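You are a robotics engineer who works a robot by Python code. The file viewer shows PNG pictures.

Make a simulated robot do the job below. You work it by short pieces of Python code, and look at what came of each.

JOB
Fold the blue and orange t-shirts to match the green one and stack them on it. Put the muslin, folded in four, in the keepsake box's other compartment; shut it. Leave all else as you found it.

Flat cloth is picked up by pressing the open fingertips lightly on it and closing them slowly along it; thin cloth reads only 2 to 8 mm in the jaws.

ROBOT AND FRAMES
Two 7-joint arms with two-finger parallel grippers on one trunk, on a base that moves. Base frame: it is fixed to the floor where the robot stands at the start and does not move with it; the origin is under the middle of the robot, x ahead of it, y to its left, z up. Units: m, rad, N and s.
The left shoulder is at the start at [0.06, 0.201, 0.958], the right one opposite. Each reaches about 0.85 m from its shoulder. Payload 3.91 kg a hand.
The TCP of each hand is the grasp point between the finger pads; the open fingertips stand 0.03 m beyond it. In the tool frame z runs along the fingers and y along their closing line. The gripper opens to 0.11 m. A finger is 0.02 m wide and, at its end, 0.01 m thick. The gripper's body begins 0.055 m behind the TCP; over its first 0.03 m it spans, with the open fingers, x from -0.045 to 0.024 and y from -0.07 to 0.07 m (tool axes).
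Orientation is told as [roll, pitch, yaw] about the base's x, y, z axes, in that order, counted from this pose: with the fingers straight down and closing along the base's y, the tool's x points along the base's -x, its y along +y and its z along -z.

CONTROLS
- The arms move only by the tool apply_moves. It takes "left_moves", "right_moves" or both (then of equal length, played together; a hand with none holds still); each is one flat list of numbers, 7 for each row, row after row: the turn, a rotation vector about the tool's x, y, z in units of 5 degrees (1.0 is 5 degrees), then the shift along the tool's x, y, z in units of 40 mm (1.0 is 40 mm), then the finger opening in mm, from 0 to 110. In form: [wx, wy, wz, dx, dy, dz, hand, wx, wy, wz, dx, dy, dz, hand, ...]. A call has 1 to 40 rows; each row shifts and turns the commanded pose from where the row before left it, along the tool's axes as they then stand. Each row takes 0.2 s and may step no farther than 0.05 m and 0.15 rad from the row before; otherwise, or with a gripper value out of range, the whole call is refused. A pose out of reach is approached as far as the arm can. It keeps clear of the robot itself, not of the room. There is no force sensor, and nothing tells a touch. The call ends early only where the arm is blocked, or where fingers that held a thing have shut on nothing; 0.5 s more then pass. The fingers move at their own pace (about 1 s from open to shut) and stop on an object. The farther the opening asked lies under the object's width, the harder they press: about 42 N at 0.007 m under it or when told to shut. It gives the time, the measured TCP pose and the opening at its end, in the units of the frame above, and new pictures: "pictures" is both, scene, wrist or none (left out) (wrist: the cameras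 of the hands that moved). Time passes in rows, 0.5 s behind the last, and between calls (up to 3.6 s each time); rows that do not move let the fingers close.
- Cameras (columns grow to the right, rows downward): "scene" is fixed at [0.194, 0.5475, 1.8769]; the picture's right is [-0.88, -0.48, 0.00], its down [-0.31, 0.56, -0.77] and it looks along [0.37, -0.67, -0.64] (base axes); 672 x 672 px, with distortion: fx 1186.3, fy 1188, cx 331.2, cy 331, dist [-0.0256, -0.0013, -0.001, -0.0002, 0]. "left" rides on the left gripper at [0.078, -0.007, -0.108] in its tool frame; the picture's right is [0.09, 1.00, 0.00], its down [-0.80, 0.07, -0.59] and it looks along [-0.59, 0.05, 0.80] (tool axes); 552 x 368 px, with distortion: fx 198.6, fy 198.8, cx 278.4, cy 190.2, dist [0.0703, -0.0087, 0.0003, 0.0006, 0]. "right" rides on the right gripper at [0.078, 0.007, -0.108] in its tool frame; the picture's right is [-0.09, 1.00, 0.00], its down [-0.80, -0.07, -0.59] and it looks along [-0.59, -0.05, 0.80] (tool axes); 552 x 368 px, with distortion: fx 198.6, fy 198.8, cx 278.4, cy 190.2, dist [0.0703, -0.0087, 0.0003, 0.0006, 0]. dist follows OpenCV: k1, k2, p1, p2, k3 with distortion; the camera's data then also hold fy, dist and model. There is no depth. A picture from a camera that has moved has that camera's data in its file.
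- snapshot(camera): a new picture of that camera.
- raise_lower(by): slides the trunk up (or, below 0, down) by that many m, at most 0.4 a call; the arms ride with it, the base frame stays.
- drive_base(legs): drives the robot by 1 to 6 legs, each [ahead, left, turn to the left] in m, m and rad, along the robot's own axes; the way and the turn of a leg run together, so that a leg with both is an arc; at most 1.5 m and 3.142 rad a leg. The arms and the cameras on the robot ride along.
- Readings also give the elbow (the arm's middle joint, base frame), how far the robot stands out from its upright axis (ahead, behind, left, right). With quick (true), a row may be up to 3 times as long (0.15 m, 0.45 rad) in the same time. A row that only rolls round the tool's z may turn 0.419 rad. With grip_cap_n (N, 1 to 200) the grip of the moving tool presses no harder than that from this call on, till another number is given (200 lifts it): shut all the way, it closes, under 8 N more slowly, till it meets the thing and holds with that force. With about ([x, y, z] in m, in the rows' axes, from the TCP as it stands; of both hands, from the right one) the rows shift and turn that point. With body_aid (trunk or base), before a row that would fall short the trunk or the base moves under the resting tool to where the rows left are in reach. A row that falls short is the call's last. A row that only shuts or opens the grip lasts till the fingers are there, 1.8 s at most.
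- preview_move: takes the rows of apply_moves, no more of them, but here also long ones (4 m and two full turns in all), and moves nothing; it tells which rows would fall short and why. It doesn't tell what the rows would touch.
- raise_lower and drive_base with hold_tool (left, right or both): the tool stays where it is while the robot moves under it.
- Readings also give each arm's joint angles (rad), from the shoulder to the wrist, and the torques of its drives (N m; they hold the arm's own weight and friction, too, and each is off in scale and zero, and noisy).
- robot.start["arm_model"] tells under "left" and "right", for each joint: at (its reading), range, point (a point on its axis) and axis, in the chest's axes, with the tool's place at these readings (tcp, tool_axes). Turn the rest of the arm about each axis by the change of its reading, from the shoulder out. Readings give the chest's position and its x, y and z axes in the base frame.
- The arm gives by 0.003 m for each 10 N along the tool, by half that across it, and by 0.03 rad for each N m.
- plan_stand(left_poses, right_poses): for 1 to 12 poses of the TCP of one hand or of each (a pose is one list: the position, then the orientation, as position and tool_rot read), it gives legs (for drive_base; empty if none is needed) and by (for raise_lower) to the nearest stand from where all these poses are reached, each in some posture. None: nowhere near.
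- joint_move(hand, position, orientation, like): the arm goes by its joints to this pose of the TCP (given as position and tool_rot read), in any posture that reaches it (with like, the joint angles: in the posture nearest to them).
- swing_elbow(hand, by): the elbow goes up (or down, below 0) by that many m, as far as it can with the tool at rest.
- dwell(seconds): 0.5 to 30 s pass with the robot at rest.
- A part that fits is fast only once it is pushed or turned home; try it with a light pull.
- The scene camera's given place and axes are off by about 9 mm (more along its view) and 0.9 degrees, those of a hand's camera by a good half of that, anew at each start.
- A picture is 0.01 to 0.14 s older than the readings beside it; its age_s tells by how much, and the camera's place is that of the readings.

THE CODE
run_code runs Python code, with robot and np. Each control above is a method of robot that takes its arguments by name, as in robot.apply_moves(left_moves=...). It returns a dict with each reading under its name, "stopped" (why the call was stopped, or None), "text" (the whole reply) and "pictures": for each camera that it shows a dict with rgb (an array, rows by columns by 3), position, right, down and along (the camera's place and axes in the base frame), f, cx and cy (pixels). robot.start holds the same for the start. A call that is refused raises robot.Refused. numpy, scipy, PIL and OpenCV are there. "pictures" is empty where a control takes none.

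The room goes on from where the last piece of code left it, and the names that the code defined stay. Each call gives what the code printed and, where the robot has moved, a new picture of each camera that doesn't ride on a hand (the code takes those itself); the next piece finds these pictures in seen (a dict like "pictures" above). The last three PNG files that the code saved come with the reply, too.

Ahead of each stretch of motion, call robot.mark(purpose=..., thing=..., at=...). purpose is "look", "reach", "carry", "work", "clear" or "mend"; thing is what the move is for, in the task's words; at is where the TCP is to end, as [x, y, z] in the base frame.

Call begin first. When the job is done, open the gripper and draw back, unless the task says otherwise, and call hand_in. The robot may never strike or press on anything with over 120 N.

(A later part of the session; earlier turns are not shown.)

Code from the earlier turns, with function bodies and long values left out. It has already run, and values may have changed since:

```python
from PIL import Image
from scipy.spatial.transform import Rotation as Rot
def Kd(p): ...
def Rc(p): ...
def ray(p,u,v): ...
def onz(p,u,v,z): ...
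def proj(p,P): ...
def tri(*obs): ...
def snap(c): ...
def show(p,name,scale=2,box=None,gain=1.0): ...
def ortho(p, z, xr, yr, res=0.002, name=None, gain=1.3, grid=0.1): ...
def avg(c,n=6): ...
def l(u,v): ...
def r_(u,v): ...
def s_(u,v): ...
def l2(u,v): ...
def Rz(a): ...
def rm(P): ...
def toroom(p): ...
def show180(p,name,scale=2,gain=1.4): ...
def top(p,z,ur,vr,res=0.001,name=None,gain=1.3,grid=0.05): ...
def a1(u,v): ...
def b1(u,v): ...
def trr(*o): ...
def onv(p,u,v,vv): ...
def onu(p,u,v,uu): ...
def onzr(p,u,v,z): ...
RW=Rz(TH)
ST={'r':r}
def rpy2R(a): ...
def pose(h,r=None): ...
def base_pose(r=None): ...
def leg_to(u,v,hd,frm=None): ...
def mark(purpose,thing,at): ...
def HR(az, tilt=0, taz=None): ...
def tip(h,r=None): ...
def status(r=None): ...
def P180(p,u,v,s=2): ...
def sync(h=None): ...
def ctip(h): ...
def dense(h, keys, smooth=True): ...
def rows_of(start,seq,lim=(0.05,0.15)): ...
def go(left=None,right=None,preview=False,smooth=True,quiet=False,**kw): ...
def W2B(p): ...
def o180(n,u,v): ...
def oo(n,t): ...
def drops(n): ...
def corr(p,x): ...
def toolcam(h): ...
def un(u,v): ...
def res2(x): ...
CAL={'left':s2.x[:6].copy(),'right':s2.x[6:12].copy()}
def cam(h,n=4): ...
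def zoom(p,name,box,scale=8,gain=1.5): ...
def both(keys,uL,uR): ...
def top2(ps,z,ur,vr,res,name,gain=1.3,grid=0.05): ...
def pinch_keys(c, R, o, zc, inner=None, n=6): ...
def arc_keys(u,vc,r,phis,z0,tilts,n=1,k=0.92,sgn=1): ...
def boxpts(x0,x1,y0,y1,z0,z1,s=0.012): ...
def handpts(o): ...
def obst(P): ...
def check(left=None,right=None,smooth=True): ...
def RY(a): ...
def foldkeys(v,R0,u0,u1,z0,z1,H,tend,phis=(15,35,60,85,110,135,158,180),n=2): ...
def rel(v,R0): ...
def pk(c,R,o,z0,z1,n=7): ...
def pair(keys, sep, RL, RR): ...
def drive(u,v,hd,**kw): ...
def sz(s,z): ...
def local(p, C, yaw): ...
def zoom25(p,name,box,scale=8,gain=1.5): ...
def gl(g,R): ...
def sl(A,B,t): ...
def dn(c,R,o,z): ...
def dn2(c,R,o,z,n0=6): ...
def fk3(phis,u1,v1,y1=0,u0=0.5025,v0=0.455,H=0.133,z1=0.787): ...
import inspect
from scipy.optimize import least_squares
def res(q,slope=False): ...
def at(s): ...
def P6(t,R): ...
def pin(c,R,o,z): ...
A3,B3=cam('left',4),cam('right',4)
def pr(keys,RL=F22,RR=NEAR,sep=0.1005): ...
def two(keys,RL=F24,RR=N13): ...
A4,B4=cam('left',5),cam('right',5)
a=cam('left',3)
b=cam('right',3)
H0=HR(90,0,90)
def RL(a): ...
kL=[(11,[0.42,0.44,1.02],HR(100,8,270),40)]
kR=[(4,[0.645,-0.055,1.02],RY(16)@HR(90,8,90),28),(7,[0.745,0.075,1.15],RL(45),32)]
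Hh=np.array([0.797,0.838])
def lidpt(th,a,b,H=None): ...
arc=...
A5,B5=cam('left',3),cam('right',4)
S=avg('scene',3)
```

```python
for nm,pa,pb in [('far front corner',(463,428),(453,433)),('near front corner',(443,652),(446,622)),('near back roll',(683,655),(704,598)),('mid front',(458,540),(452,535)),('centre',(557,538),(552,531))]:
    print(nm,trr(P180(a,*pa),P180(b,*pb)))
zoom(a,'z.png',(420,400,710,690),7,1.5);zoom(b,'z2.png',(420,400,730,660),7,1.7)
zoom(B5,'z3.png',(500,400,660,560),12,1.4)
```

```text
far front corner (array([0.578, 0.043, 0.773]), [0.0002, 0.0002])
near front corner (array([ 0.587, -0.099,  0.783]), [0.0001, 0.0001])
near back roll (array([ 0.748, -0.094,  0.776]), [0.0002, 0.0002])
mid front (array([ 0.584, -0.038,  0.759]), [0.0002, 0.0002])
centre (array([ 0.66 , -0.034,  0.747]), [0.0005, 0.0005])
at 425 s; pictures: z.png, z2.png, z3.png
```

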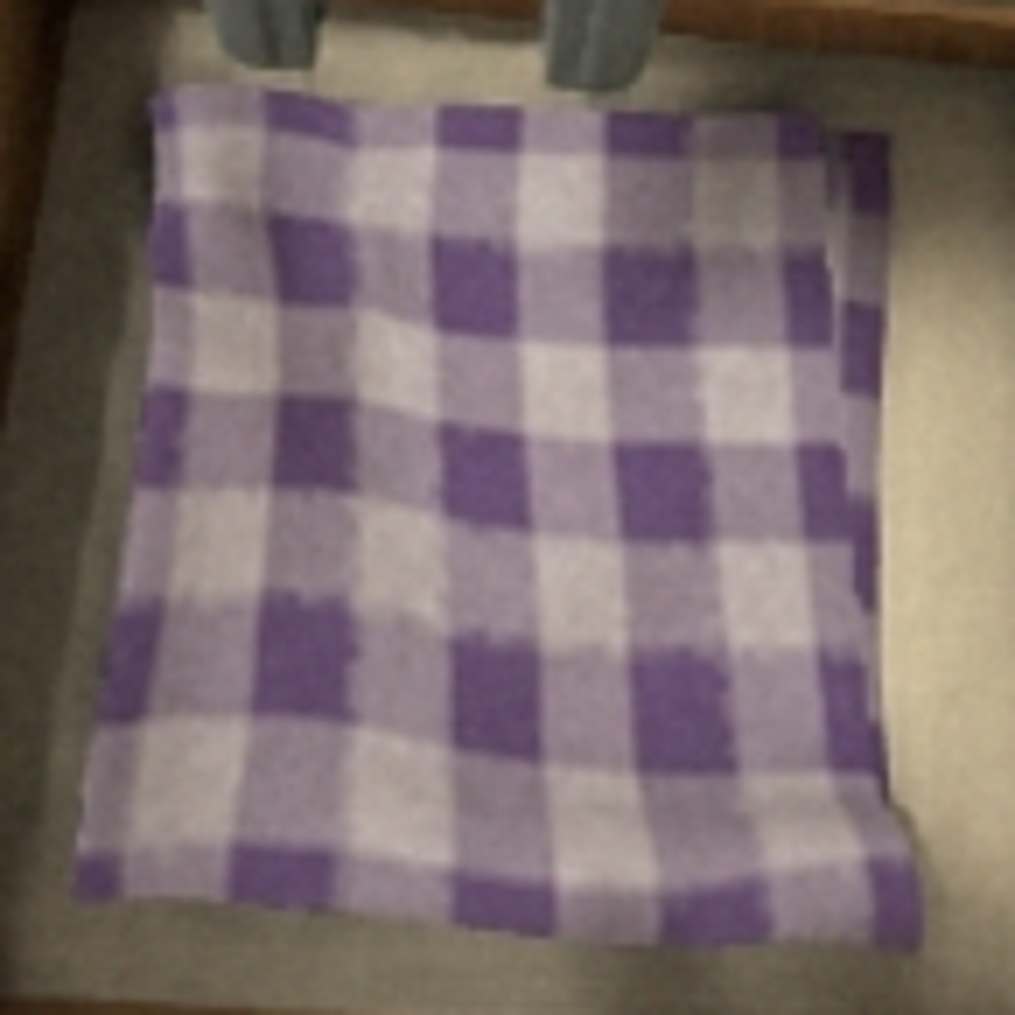

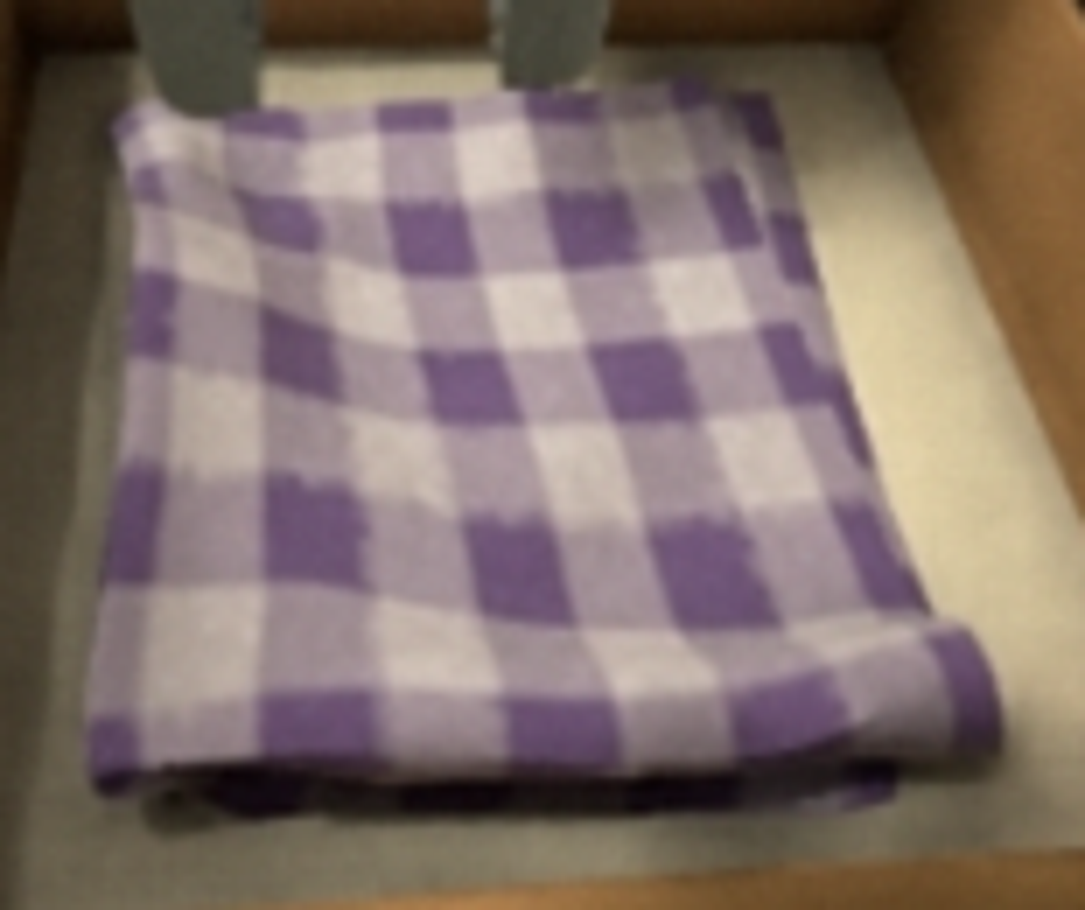

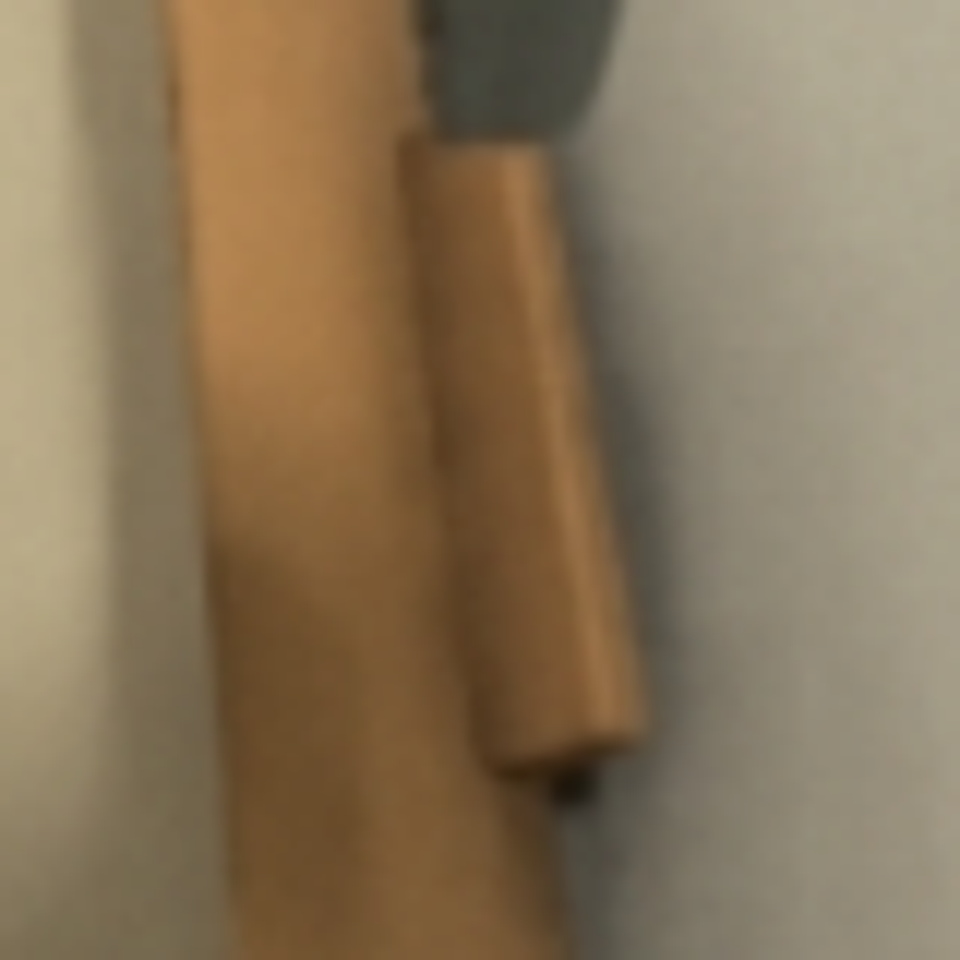

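```python
mark('reach','keepsake box lid',[0.805,0.088,1.135])
go(None,[(3,[0.805,0.088,1.135],RL(45),32)])
B6=cam('right',5)
show180(B6,'r.png');zoom(B6,'z3.png',(480,360,700,600),9,1.4)
```

```text
right err mm [ 1.6 -2.6 -2. ] deg [ 0.2  0.1 -0.2]
t 426.0 stopped None base [0.205 0.028] 30.2 chest z 0.9569 out [0.57, 0.29, 0.38, 0.29]
left tip [0.4192 0.439  1.0195] z [ 0.   -0.14 -0.99] -x [-0.17  0.98 -0.14] open 0.04 elbow [0.131 0.35  1.273]
    q [-0.038, 0.11, 0.054, 1.564, -0.227, 1.559, 1.34] tq [-3.23, -9.04, 2.33, -5.8, 0.27, 0.1, 0.04]
right tip [0.8065 0.0854 1.133 ] z [ 0.71  0.   -0.71] -x [0. 1. 0.] open 0.0313 elbow [0.337 0.014 1.268]
    q [-1.358, 0.738, -1.726, 1.447, 0.202, 0.911, -1.278] tq [-3.98, -5.83, -2.59, -6.2, -0.34, -0.94, -0.1]
at 426 s; pictures: scene, r.png, z3.png
```

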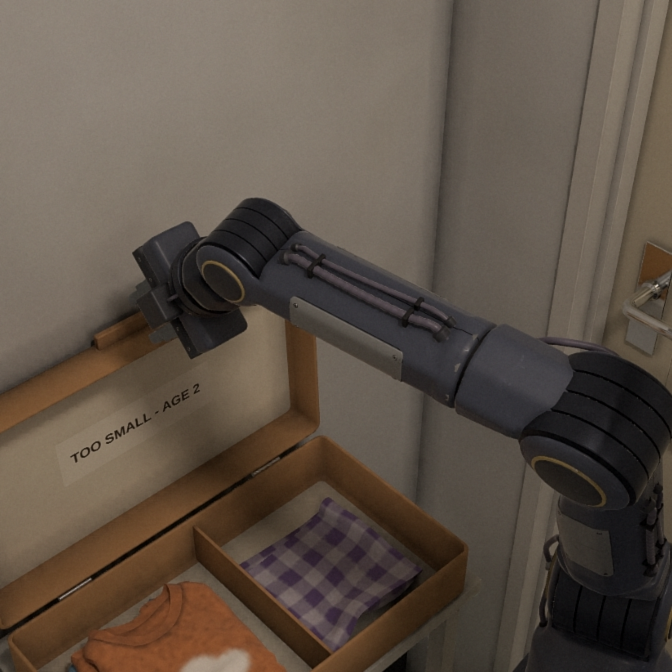

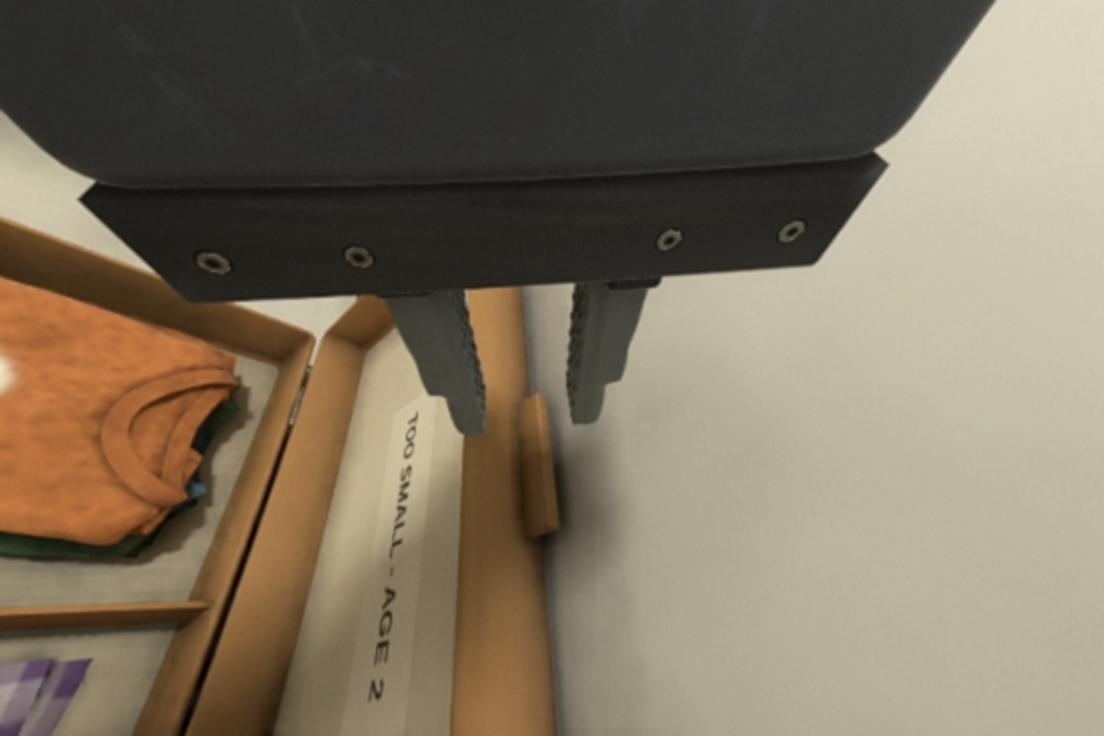

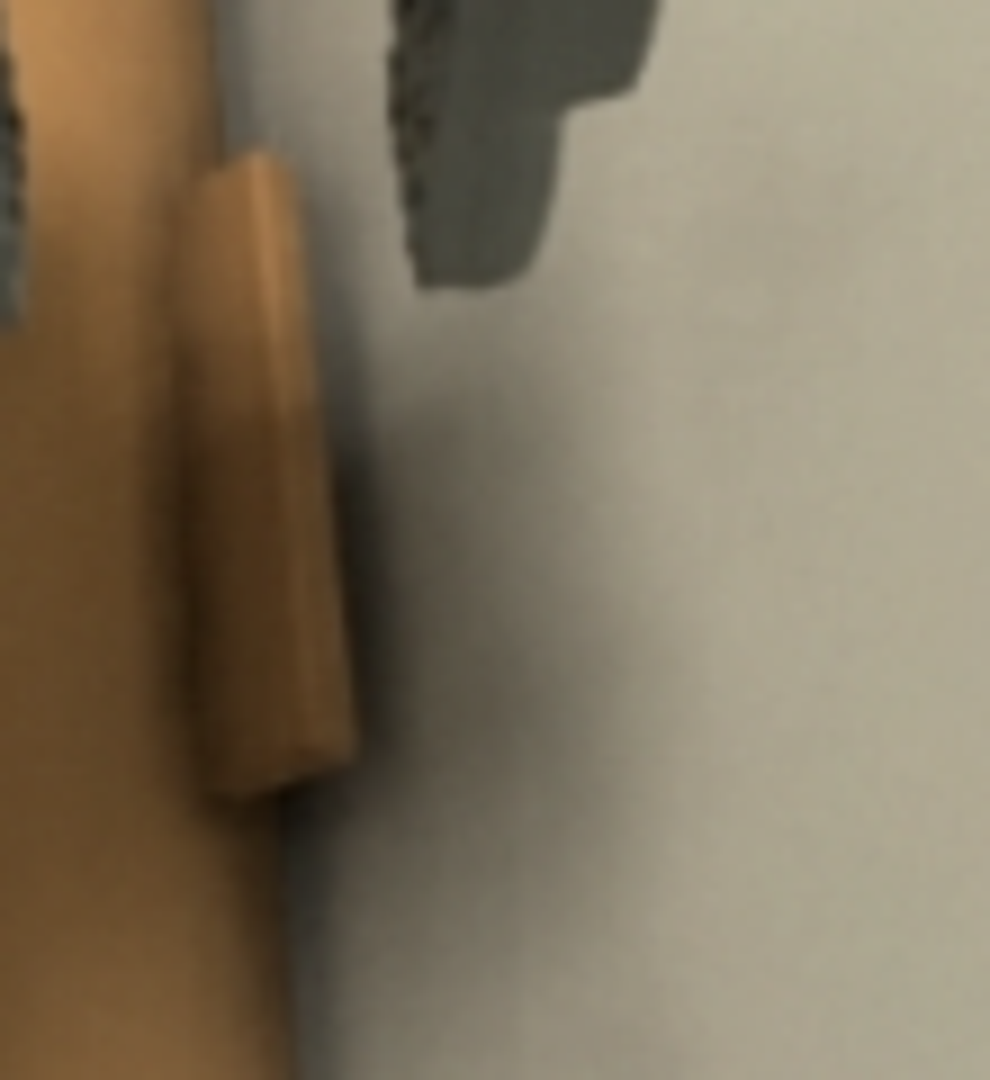

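```python
zoom(B5,'z.png',(160,330,520,736),5,1.4);zoom(B6,'z2.png',(60,320,460,736),5,1.4)
Image.fromarray(np.clip(S['rgb'][360:640,40:340]*1.7,0,255).astype(np.uint8)).resize((1200,1120),Image.BICUBIC).save('s.png')
for nm,p5,p6 in [('top back R',(607.5,522.5),(559.3,527.8)),('top front R',(599.5,523.3),(547.3,527.8)),('base front R',(581.7,527.5),(527.8,536.7))]:
    print(nm,trr(P180(B5,p5[0]-.5,p5[1]-.5),P180(B6,p6[0]-.5,p6[1]-.5)))
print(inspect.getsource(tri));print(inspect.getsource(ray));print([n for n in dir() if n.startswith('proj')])
```

```text
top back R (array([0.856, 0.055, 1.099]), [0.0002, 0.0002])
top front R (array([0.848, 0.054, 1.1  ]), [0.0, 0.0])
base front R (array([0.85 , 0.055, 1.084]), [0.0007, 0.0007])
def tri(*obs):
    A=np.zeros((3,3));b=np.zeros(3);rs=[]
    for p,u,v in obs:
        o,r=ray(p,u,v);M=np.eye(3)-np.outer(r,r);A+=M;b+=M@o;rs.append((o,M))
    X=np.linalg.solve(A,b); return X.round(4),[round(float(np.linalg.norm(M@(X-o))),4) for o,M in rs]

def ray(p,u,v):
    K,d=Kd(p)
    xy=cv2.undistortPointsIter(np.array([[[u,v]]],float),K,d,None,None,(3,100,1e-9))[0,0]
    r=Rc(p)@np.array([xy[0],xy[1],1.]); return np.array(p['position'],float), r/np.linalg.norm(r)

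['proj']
at 426 s; pictures: z.png, z2.png, s.png
```

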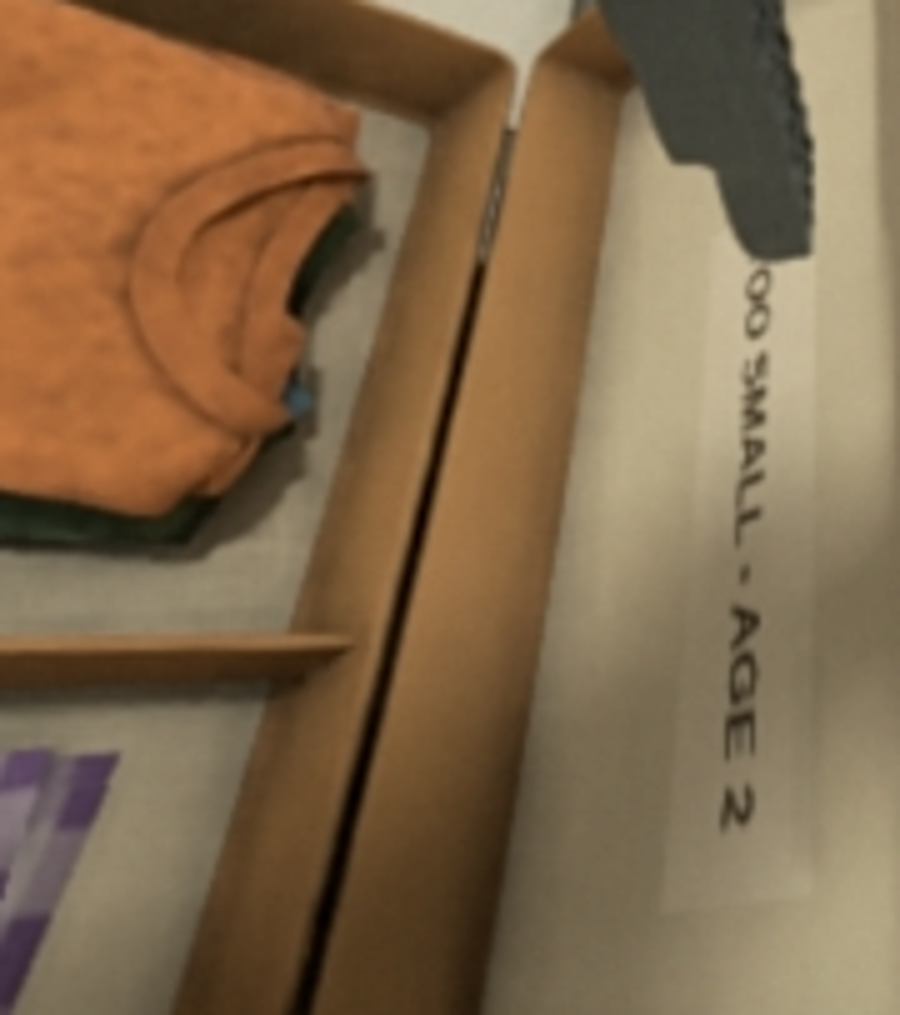

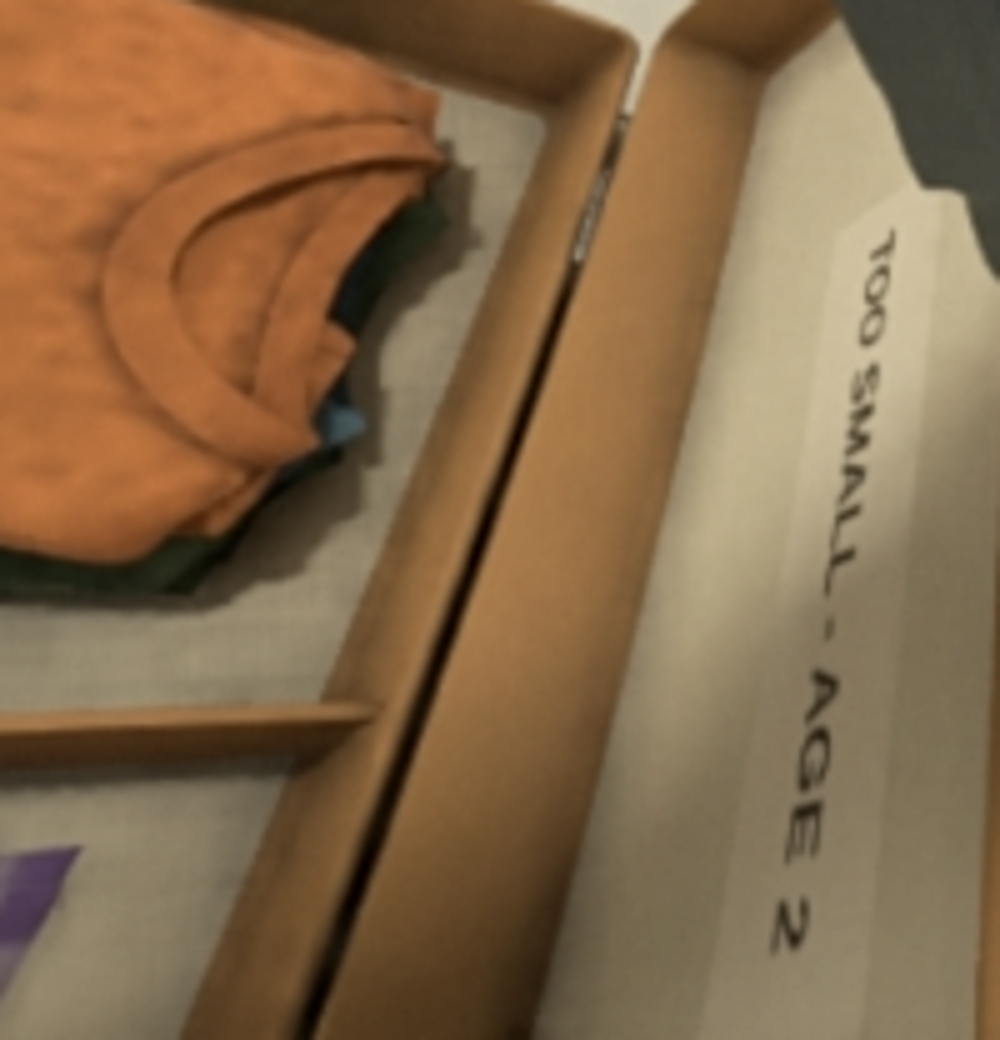

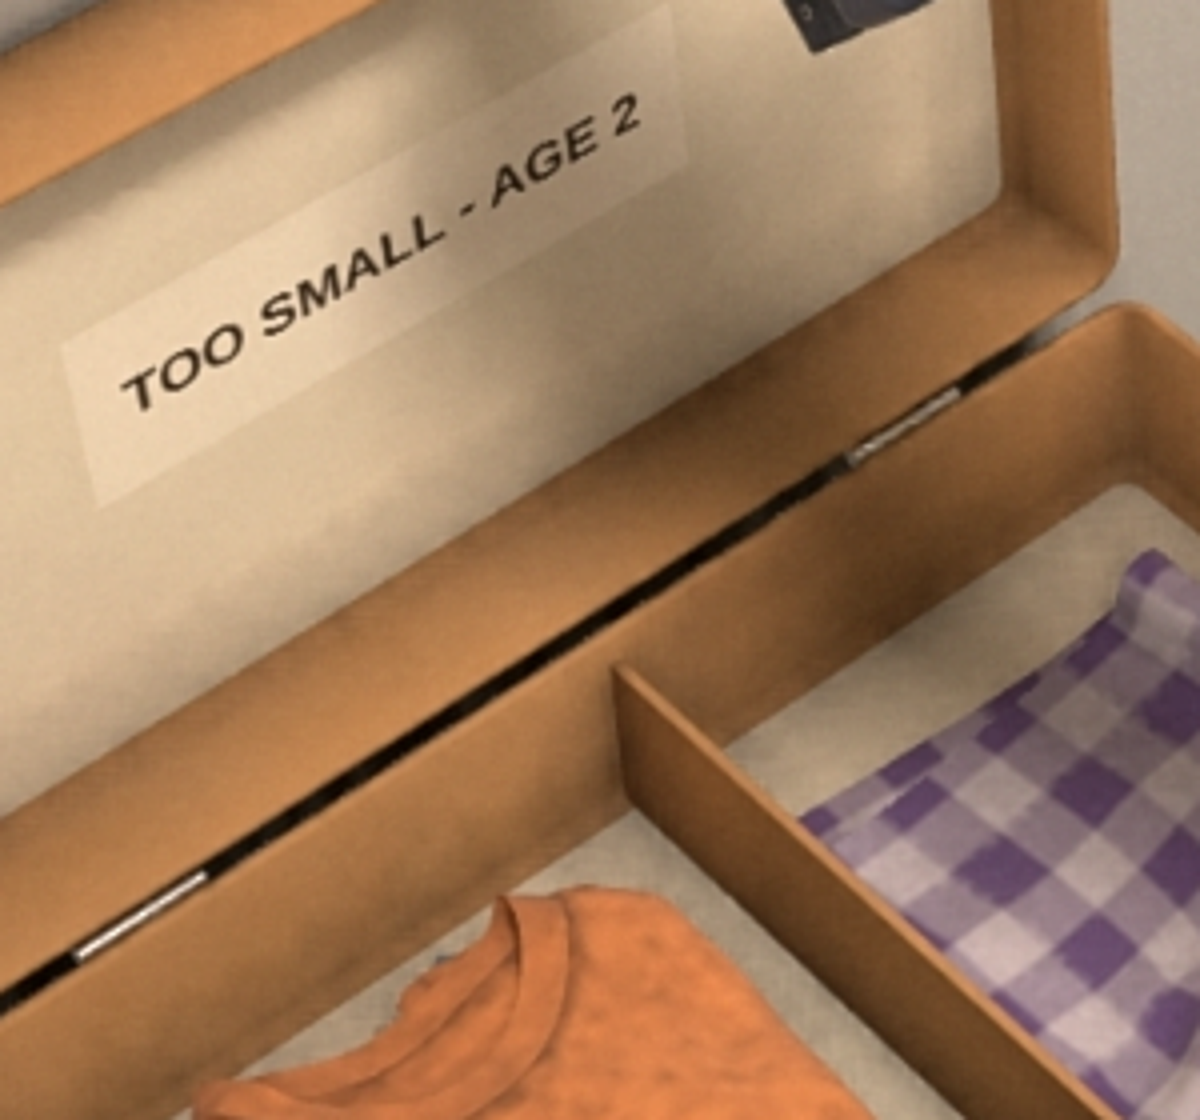

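```python
def z5(x,y): return P180(B5,160+x/2.5-.5,330+y/2.5-.5)[1:]
def z6(x,y): return P180(B6,60+x/2.5-.5,320+y/2.5-.5)[1:]
def zs(x,y): return (40+x/4-.5,360+y/4-.5)
def q5(x,y): return P180(B5,x-.5,y-.5)[1:]
def q6(x,y): return P180(B6,x-.5,y-.5)[1:]
def qs(x,y): return (x-.5,y-.5)
PT={'dash':[z5(743,575),z6(829,629),zs(467,209)],'hinge n':[z5(483,262),z6(578,262),zs(206,877)],'hinge f':[z5(511,130),z6(624,116),zs(76,960)],
'div':[z5(355,645),z6(380,712),zs(620,663)],'col n':[z5(293,422),z6(320,445),zs(500,897)],'col f':[z5(371,177),z6(446,163),zs(196,1087)],
'tab back R':[q5(607.5,522.5),q6(559.3,527.8),qs(149.5,307.2)],'tab front R':[q5(599.5,523.3),q6(547.3,527.8),qs(152.8,310)],'tab base R':[q5(581.7,527.5),q6(527.8,536.7),qs(154.2,321.2)],
'tab front L':[None,q6(537.3,393.8),qs(97.2,339)],'tab back L':[None,q6(545.6,396.7),qs(94.3,336)]}
names=list(PT)
def rs(x):
    Sx=corr(S,x[:6]);out=list(x[:3]/0.009)+list(x[3:6]/0.016)
    for i,n in enumerate(names):
        X=x[6+3*i:9+3*i]
        for p,o,sg in zip((B5,B6,Sx),PT[n],(0.5,0.5,1.0)):
            if o is not None: out+=list((np.array(proj(p,X)).ravel()[:2]-np.array(o))/sg)
    return np.array(out)
x0=np.concatenate([np.zeros(6)]+[tri(*[(p,*o) for p,o in zip((B5,B6,S),PT[n]) if o is not None])[0] for n in names])
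s=least_squares(rs,x0);print(s.x[:6].round(4),np.sqrt((s.fun**2).mean()))
for i,n in enumerate(names): print(n,rm(s.x[6+3*i:9+3*i]).round(4) , (RW.T@s.x[6+3*i:9+3*i]).round(4))
SC=corr(S,s.x[:6]);CAL['scene']=s.x[:6]
for uu in (0.86,0.865,0.87,0.875,0.88): print(uu,onu(SC,*qs(91.2,345),uu),onu(B5,*q5(597,533),uu))
```

```text
[-0.006   0.0007  0.0014  0.0001  0.0034  0.0062] 0.9388208443665831
dash [0.85  0.063 0.959] [0.8501 0.0631 0.9589]
hinge n [0.8   0.206 0.835] [0.8001 0.2055 0.8348]
hinge f [0.792 0.256 0.857] [0.792  0.2558 0.8565]
div [0.792 0.069 0.821] [0.7919 0.0689 0.821 ]
col n [0.755 0.141 0.811] [0.7554 0.1411 0.8107]
col f [0.755 0.241 0.817] [0.755  0.2413 0.8172]
tab back R [0.852 0.054 1.103] [0.8521 0.0537 1.1026]
tab front R [0.846 0.053 1.101] [0.8463 0.0534 1.101 ]
tab base R [0.847 0.054 1.087] [0.8471 0.0536 1.0871]
tab front L [0.848 0.122 1.102] [0.848  0.1224 1.1017]
tab back L [0.854 0.122 1.103] [0.8535 0.1221 1.1025]
0.86 [0.86  0.124 1.088] [0.86  0.053 1.088]
0.865 [0.865 0.121 1.083] [0.865 0.054 1.084]
0.87 [0.87  0.118 1.078] [0.87  0.055 1.08 ]
0.875 [0.875 0.116 1.074] [0.875 0.057 1.076]
0.88 [0.88  0.113 1.069] [0.88  0.058 1.073]
at 426 s; pictures: none, as the robot has not moved
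```

```python
e1=trr(P180(A3,614,487),P180(B3,594,533),P180(A4,824,530),P180(B4,743,395),P180(a,804,570),P180(b,759,447),(SC,*zs(849,460)))
e2=trr(P180(A3,615,541),P180(B3,606,588),P180(A4,832,640),P180(B4,779,455),P180(a,812,652),P180(b,795,505),(SC,*zs(959,393)))
print(e1,e2)
print('left pin',trr((B5,*z5(483,262)),(B6,*z6(578,262)),(SC,*zs(206,877))),onzr(SC,*zs(76,960),0.836))
# lid front rim line (outer edge), parallel to v
ob=[(B5,q5(541,560)),(B5,q5(552,735)),(B6,q6(461,520)),(B6,q6(451,735)),(SC,(0,230+505/2.5)),(SC,(400/2.5,230+293/2.5))]
def lf(q,ob):
    out=[]
    for p,o in ob:
        O,r=ray(toroom(p),*o);n=np.cross([0,1,0],r);n/=np.linalg.norm(n);out.append((O-np.array([q[0],0,q[1]]))@n)
    return np.array(out)*1000
s=least_squares(lf,[0.81,1.08],args=(ob,));print('rim',s.x,s.fun.round(1))
ob=[(B5,q5(600,580)),(B5,q5(622,735)),(B6,q6(545,590)),(B6,q6(555,735)),(SC,(0,230+410/2.5)),(SC,(600/2.5,230+100/2.5))]
s=least_squares(lf,[0.85,1.08],args=(ob[:5],));print('top edge',s.x,s.fun.round(1))
```

```text
(array([ 0.797, -0.025,  0.837]), [0.0012, 0.0006, 0.0009, 0.0016, 0.0004, 0.0004, 0.0021]) (array([ 0.797, -0.066,  0.835]), [0.0009, 0.0014, 0.0007, 0.0008, 0.0007, 0.0008, 0.0029])
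left pin (array([0.8  , 0.206, 0.835]), [0.0005, 0.0007, 0.0008]) [0.8015 0.2479 0.836 ]
rim [0.80893679 1.08868867] [ 0.2  1.4 -0.2  0.2 -3.4  1.9]
top edge [0.86379251 1.08057853] [-0.5  1.   0.8  1.5 -2.8]
at 426 s; pictures: none, as the robot has not moved
```

```python
YB=Rz(np.radians(-0.7))
HP=np.array([0.7987,0.0877,0.836])
PV=np.array([0.8500,0.0872,1.096])
def RG(p): return YB@HR(180,90-p,0)
def piv(dth): # pivot point after the lid has closed by dth degrees
    return HP+Rot.from_rotvec(YB@np.array([0,-np.radians(dth),0])).as_matrix()@(PV-HP)
ERR=np.array([0.0015,-0.002,-0.002])
def tp(dth,p,s=0.004): return piv(dth)+s*RG(p)[:,2]-ERR
print(piv(0),piv(45),piv(92.5))
Rm=sl(RL(45),RG(42),0.6)
kA=[(7,[0.812,0.089,1.135],Rm,55),(5,tp(0,42,-0.02),RG(42),92)]
kB=[(3,tp(0,42),RG(42),92)]
arc=[(2,tp(t,42+8*t/92),RG(42+8*t/92),0) for t in np.linspace(0,92,10)[1:]]
check(None,kA+kB)
r=go(None,kA+kB+arc,preview=True,smooth=False)
```

```text
[0.85   0.0872 1.096 ] [0.65114099 0.08962964 1.05612395] [0.53673079 0.0910275  0.87591241]
hands (0.269, 6) {('right', 'wallR'): (0.001, 14), ('right', 'lid'): (0.0, 14)}
every row is in reach
at 426 s; pictures: scene
```

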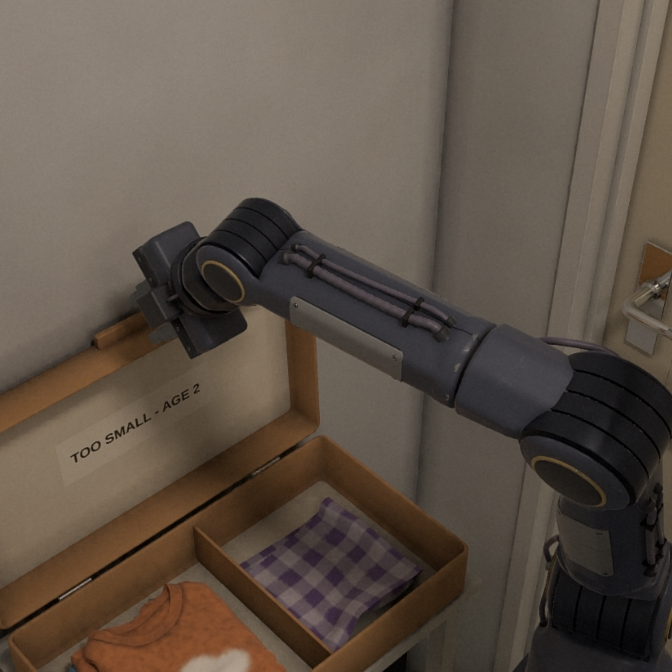

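```python
check(None,kA)
mark('reach','keepsake box lid',list(tp(0,42)))
go(None,kA)
B7=cam('right',4)
show180(B7,'r.png');zoom(B7,'z3.png',(300,280,760,520),5,1.4)
```

```text
hands (0.269, 6) {('right', 'wallR'): (0.019, 11), ('right', 'lid'): (0.014, 11)}
right err mm [ 2.  -2.2 -1.7] deg [ 0.1  0.1 -0.1]
t 428.8 stopped None base [0.205 0.028] 30.2 chest z 0.9569 out [0.61, 0.29, 0.38, 0.32]
left tip [0.4195 0.4391 1.0195] z [ 0.   -0.14 -0.99] -x [-0.17  0.98 -0.14] open 0.04 elbow [0.131 0.35  1.273]
    q [-0.038, 0.11, 0.054, 1.564, -0.227, 1.557, 1.34] tq [-3.31, -9.01, 2.33, -6.0, 0.26, 0.13, 0.04]
right tip [0.8356 0.0871 1.1097] z [ 0.74 -0.01 -0.67] -x [-0.67  0.01 -0.74] open 0.0922 elbow [ 0.377 -0.042  1.286]
    q [-1.25, 0.538, -1.374, 1.48, -0.29, 0.784, -2.487] tq [-4.32, -5.2, -0.94, -6.71, -0.49, -0.65, 0.02]
at 429 s; pictures: scene, r.png, z3.png
```

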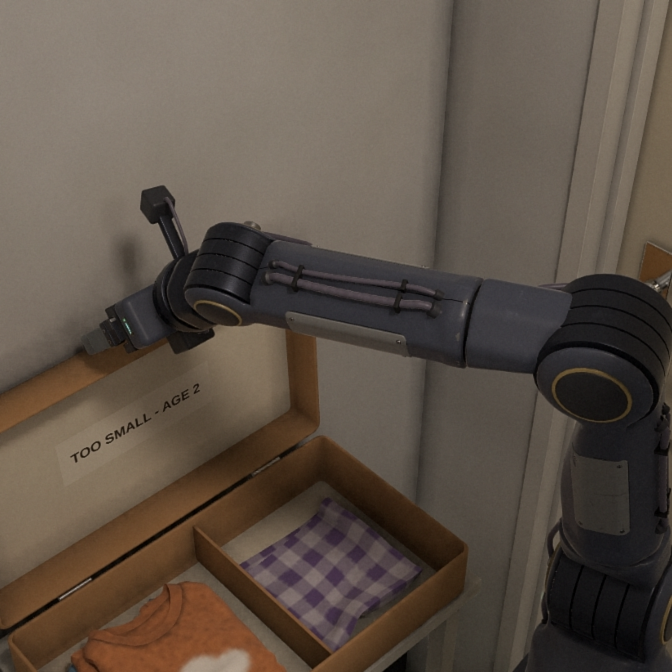

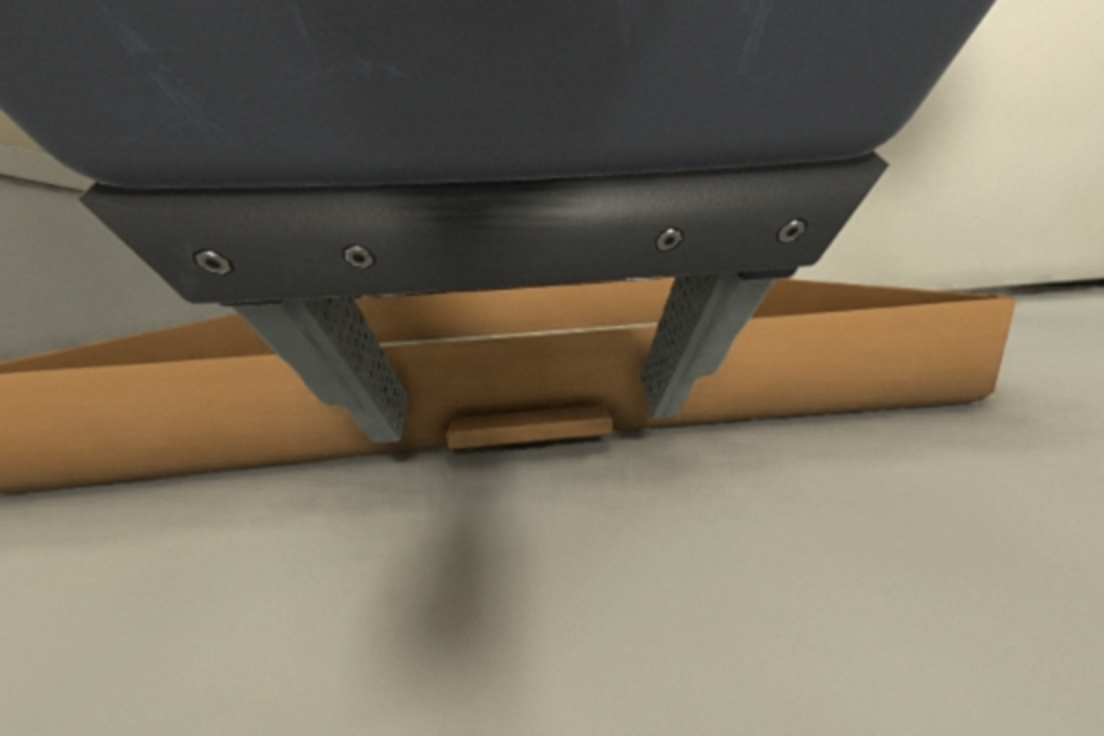

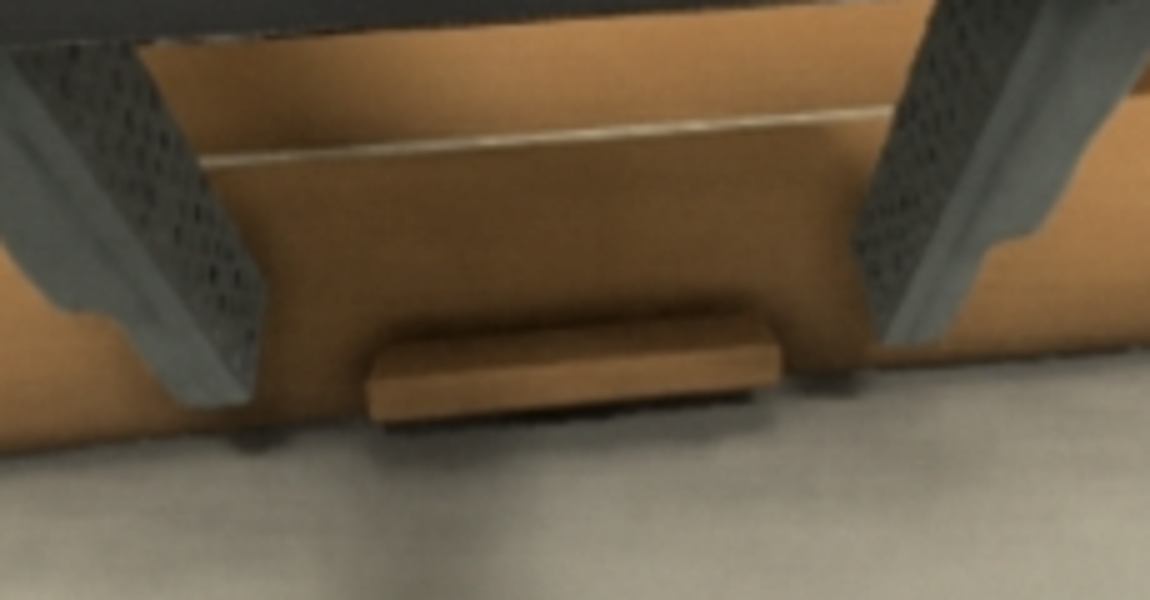

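```python
def q7(x,y): return P180(B7,x-.5,y-.5)[1:]
for nm,o7 in [('tab front R',(447.2,432.4)),('tab back R',(448.8,448.4)),('tab base R',(454,418)),('tab front L',(611.6,418)),('tab back L',(612,433.2))]:
    ob=[(p,*o) for p,o in zip((B5,B6),PT[nm]) if o is not None]+[(B7,*q7(*o7))]
    X,e=tri(*ob);print(nm,(RW.T@X).round(4),e)
print('rim',onzr(B7,*q7(520,335),1.087),'top edge',onzr(B7,*q7(700,423),1.084),onzr(B7,*q7(300,461),1.084))
print('dark strip',onzr(B7,*q7(520,446),1.088))
```

```text
tab front R [0.8464 0.0536 1.1007] [0.0001, 0.0002, 0.0002]
tab back R [0.8525 0.054  1.1022] [0.0004, 0.0003, 0.0001]
tab base R [0.8455 0.0539 1.088 ] [0.0003, 0.0014, 0.0011]
tab front L [0.8466 0.1218 1.1026] [0.0003, 0.0003]
tab back L [0.853  0.1217 1.103 ] [0.0001, 0.0001]
rim [0.8104 0.0869 1.087 ] top edge [0.8602 0.1683 1.084 ] [ 0.8584 -0.0135  1.084 ]
dark strip [0.8611 0.0825 1.088 ]
at 429 s; pictures: none, as the robot has not moved
```

```python
PV=np.array([0.8500,0.0878,1.0975])
ERR=np.array([0.0018,-0.002,-0.0017])
go(None,[(3,tp(0,42),RG(42),84),(1,None,None,84)])
B8=cam('right',2)
zoom(B8,'z3.png',(300,280,760,520),5,1.4)
```

```text
right err mm [ 1.6 -2.8 -1.9] deg [ 0.1  0.1 -0.1]
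t 429.9 stopped None base [0.205 0.028] 30.2 chest z 0.9569 out [0.62, 0.29, 0.38, 0.32]
left tip [0.4196 0.4391 1.0198] z [ 0.   -0.14 -0.99] -x [-0.17  0.98 -0.14] open 0.04 elbow [0.131 0.35  1.273]
    q [-0.038, 0.11, 0.054, 1.564, -0.227, 1.559, 1.34] tq [-3.24, -8.85, 2.24, -5.85, 0.26, 0.07, 0.04]
right tip [0.8528 0.087  1.0946] z [ 0.74 -0.01 -0.67] -x [-0.67  0.01 -0.74] open 0.0842 elbow [ 0.391 -0.034  1.283]
    q [-1.159, 0.557, -1.319, 1.473, -0.271, 0.737, -2.499] tq [-4.38, -5.96, -1.15, -6.61, -0.5, -0.76, -0.03]
at 430 s; pictures: scene, z3.png
```

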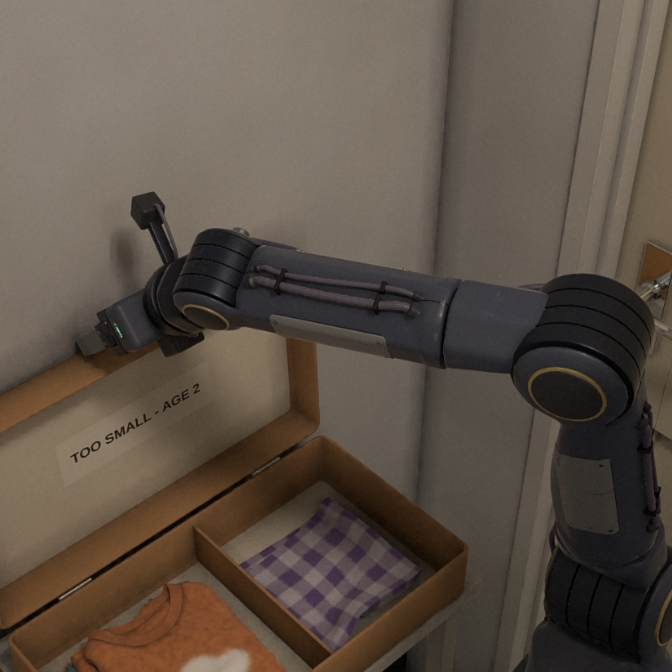

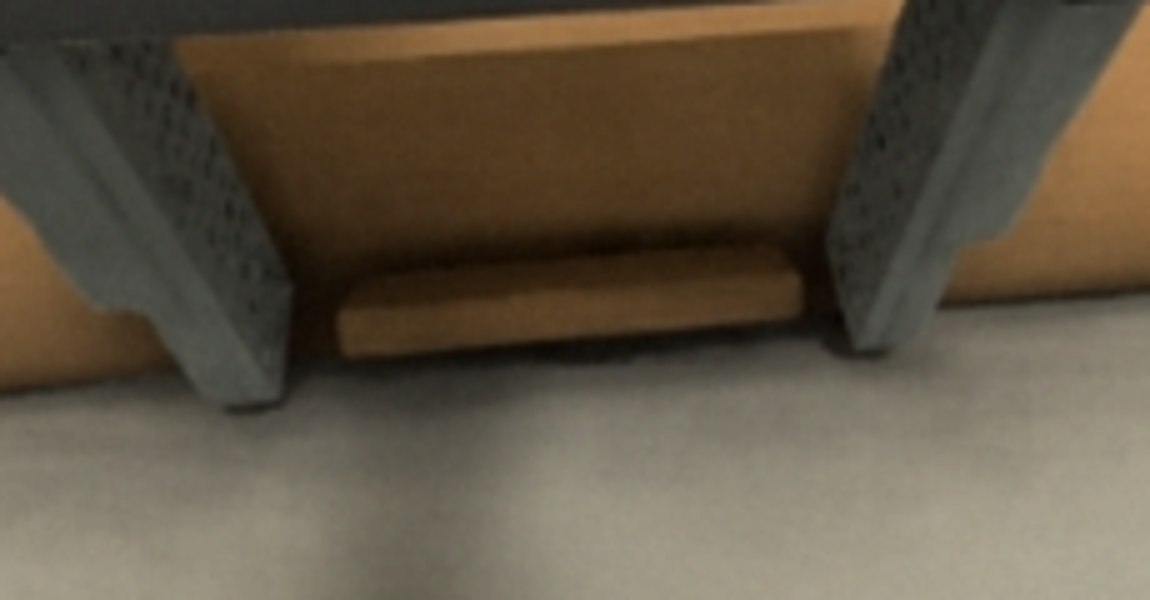

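```python
mark('work','keepsake box lid',list(tp(92,50)))
go(None,[(1,None,None,0),(1,None,None,0)],grip_cap_n=25)
def pp(t): return 42+8*t/92
if 0.060<ST['r']['right_opening']<0.073:
    go(None,[(2,tp(3,pp(3)),RG(pp(3)),0),(2,tp(9,pp(9)),RG(pp(9)),0),(2,tp(16,pp(16)),RG(pp(16)),0)])
B8=cam('right',2)
zoom(B8,'z3.png',(300,280,760,520),5,1.4)
```

```text
right err mm [ 1.8 -2.  -2.2] deg [-0.1  0.1 -0.2]
t 431.3 stopped None base [0.205 0.027] 30.2 chest z 0.9569 out [0.62, 0.29, 0.38, 0.31]
left tip [0.4194 0.4392 1.0198] z [ 0.   -0.14 -0.99] -x [-0.17  0.98 -0.14] open 0.04 elbow [0.131 0.35  1.273]
    q [-0.038, 0.11, 0.054, 1.562, -0.227, 1.559, 1.34] tq [-3.18, -8.78, 2.31, -5.81, 0.26, 0.06, 0.03]
right tip [0.8529 0.0877 1.0943] z [ 0.74 -0.01 -0.67] -x [-0.67  0.01 -0.74] open 0.0697 elbow [ 0.392 -0.033  1.283]
    q [-1.157, 0.559, -1.316, 1.473, -0.272, 0.737, -2.499] tq [-3.96, -5.73, -1.96, -7.55, -0.88, -1.24, -0.01]
right err mm [ 1.5 -2.4 -2.2] deg [ 0.1 -0.6  0.1]
t 433.0 stopped None base [0.205 0.028] 30.2 chest z 0.9574 out [0.56, 0.29, 0.38, 0.29]
left tip [0.4195 0.4392 1.0196] z [ 0.   -0.14 -0.99] -x [-0.17  0.98 -0.14] open 0.04 elbow [0.131 0.35  1.274]
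    q [-0.038, 0.112, 0.054, 1.564, -0.227, 1.557, 1.34] tq [-3.34, -8.56, 2.23, -6.02, 0.23, 0.01, 0.03]
right tip [0.7788 0.0884 1.0985] z [ 0.73 -0.01 -0.68] -x [-0.68  0.01 -0.73] open 0.0698 elbow [ 0.333 -0.061  1.29 ]
    q [-1.529, 0.531, -1.538, 1.653, -0.347, 0.785, -2.384] tq [-2.82, -3.54, -0.36, -6.45, -0.38, -0.26, -0.08]
at 433 s; pictures: scene, z3.png
```

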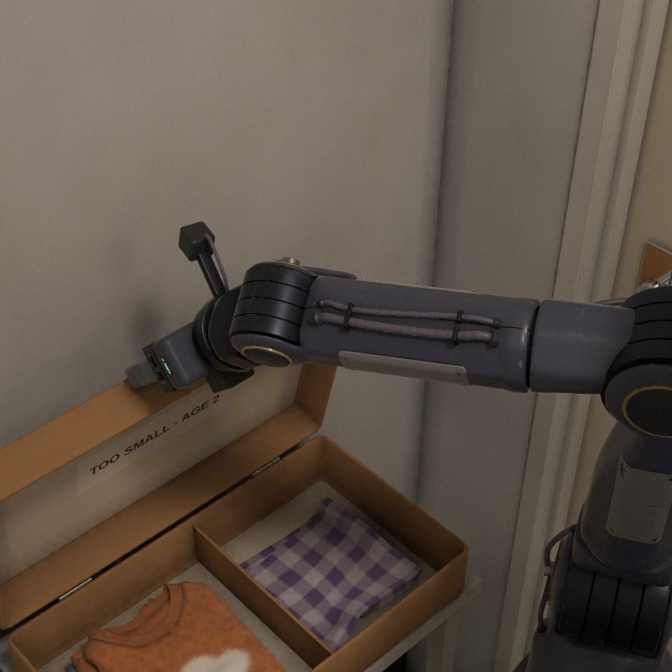

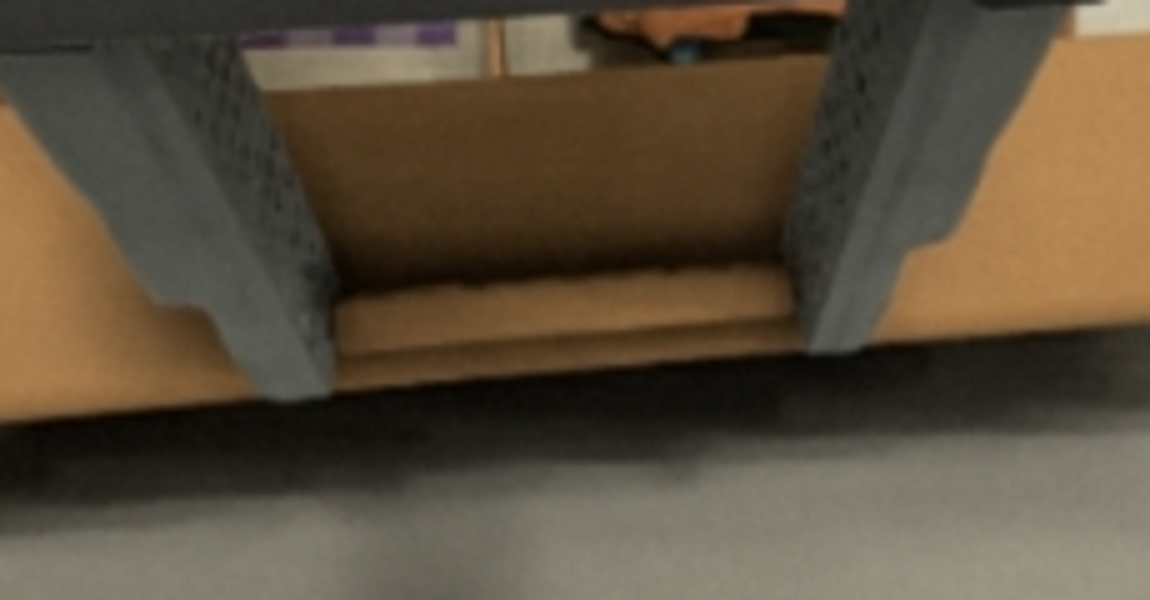

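```python
go(None,[(1,tp(t,pp(t),0.005),RG(pp(t)),0) for t in np.linspace(16,58,10)[1:]])
B8=cam('right',2)
zoom(B8,'z3.png',(300,280,760,520),5,1.4)
```

```text
right err mm [ 0.4 -2.6 -1.8] deg [ 0.2 -0.5  0.2]
t 435.2 stopped None base [0.205 0.028] 30.2 chest z 0.9573 out [0.46, 0.29, 0.38, 0.3]
left tip [0.4191 0.4392 1.0198] z [ 0.   -0.14 -0.99] -x [-0.17  0.98 -0.14] open 0.04 elbow [0.132 0.35  1.274]
    q [-0.038, 0.112, 0.054, 1.562, -0.227, 1.559, 1.34] tq [-3.2, -9.4, 2.3, -5.85, 0.25, 0.02, 0.02]
right tip [0.6064 0.0903 1.0145] z [ 0.69 -0.   -0.73] -x [-0.73  0.01 -0.69] open 0.0697 elbow [ 0.208 -0.098  1.26 ]
    q [-2.136, 0.723, -1.77, 2.114, -0.264, 0.805, -2.124] tq [-0.81, -4.77, -1.04, -6.07, -0.3, -0.37, -0.02]
at 435 s; pictures: scene, z3.png
```

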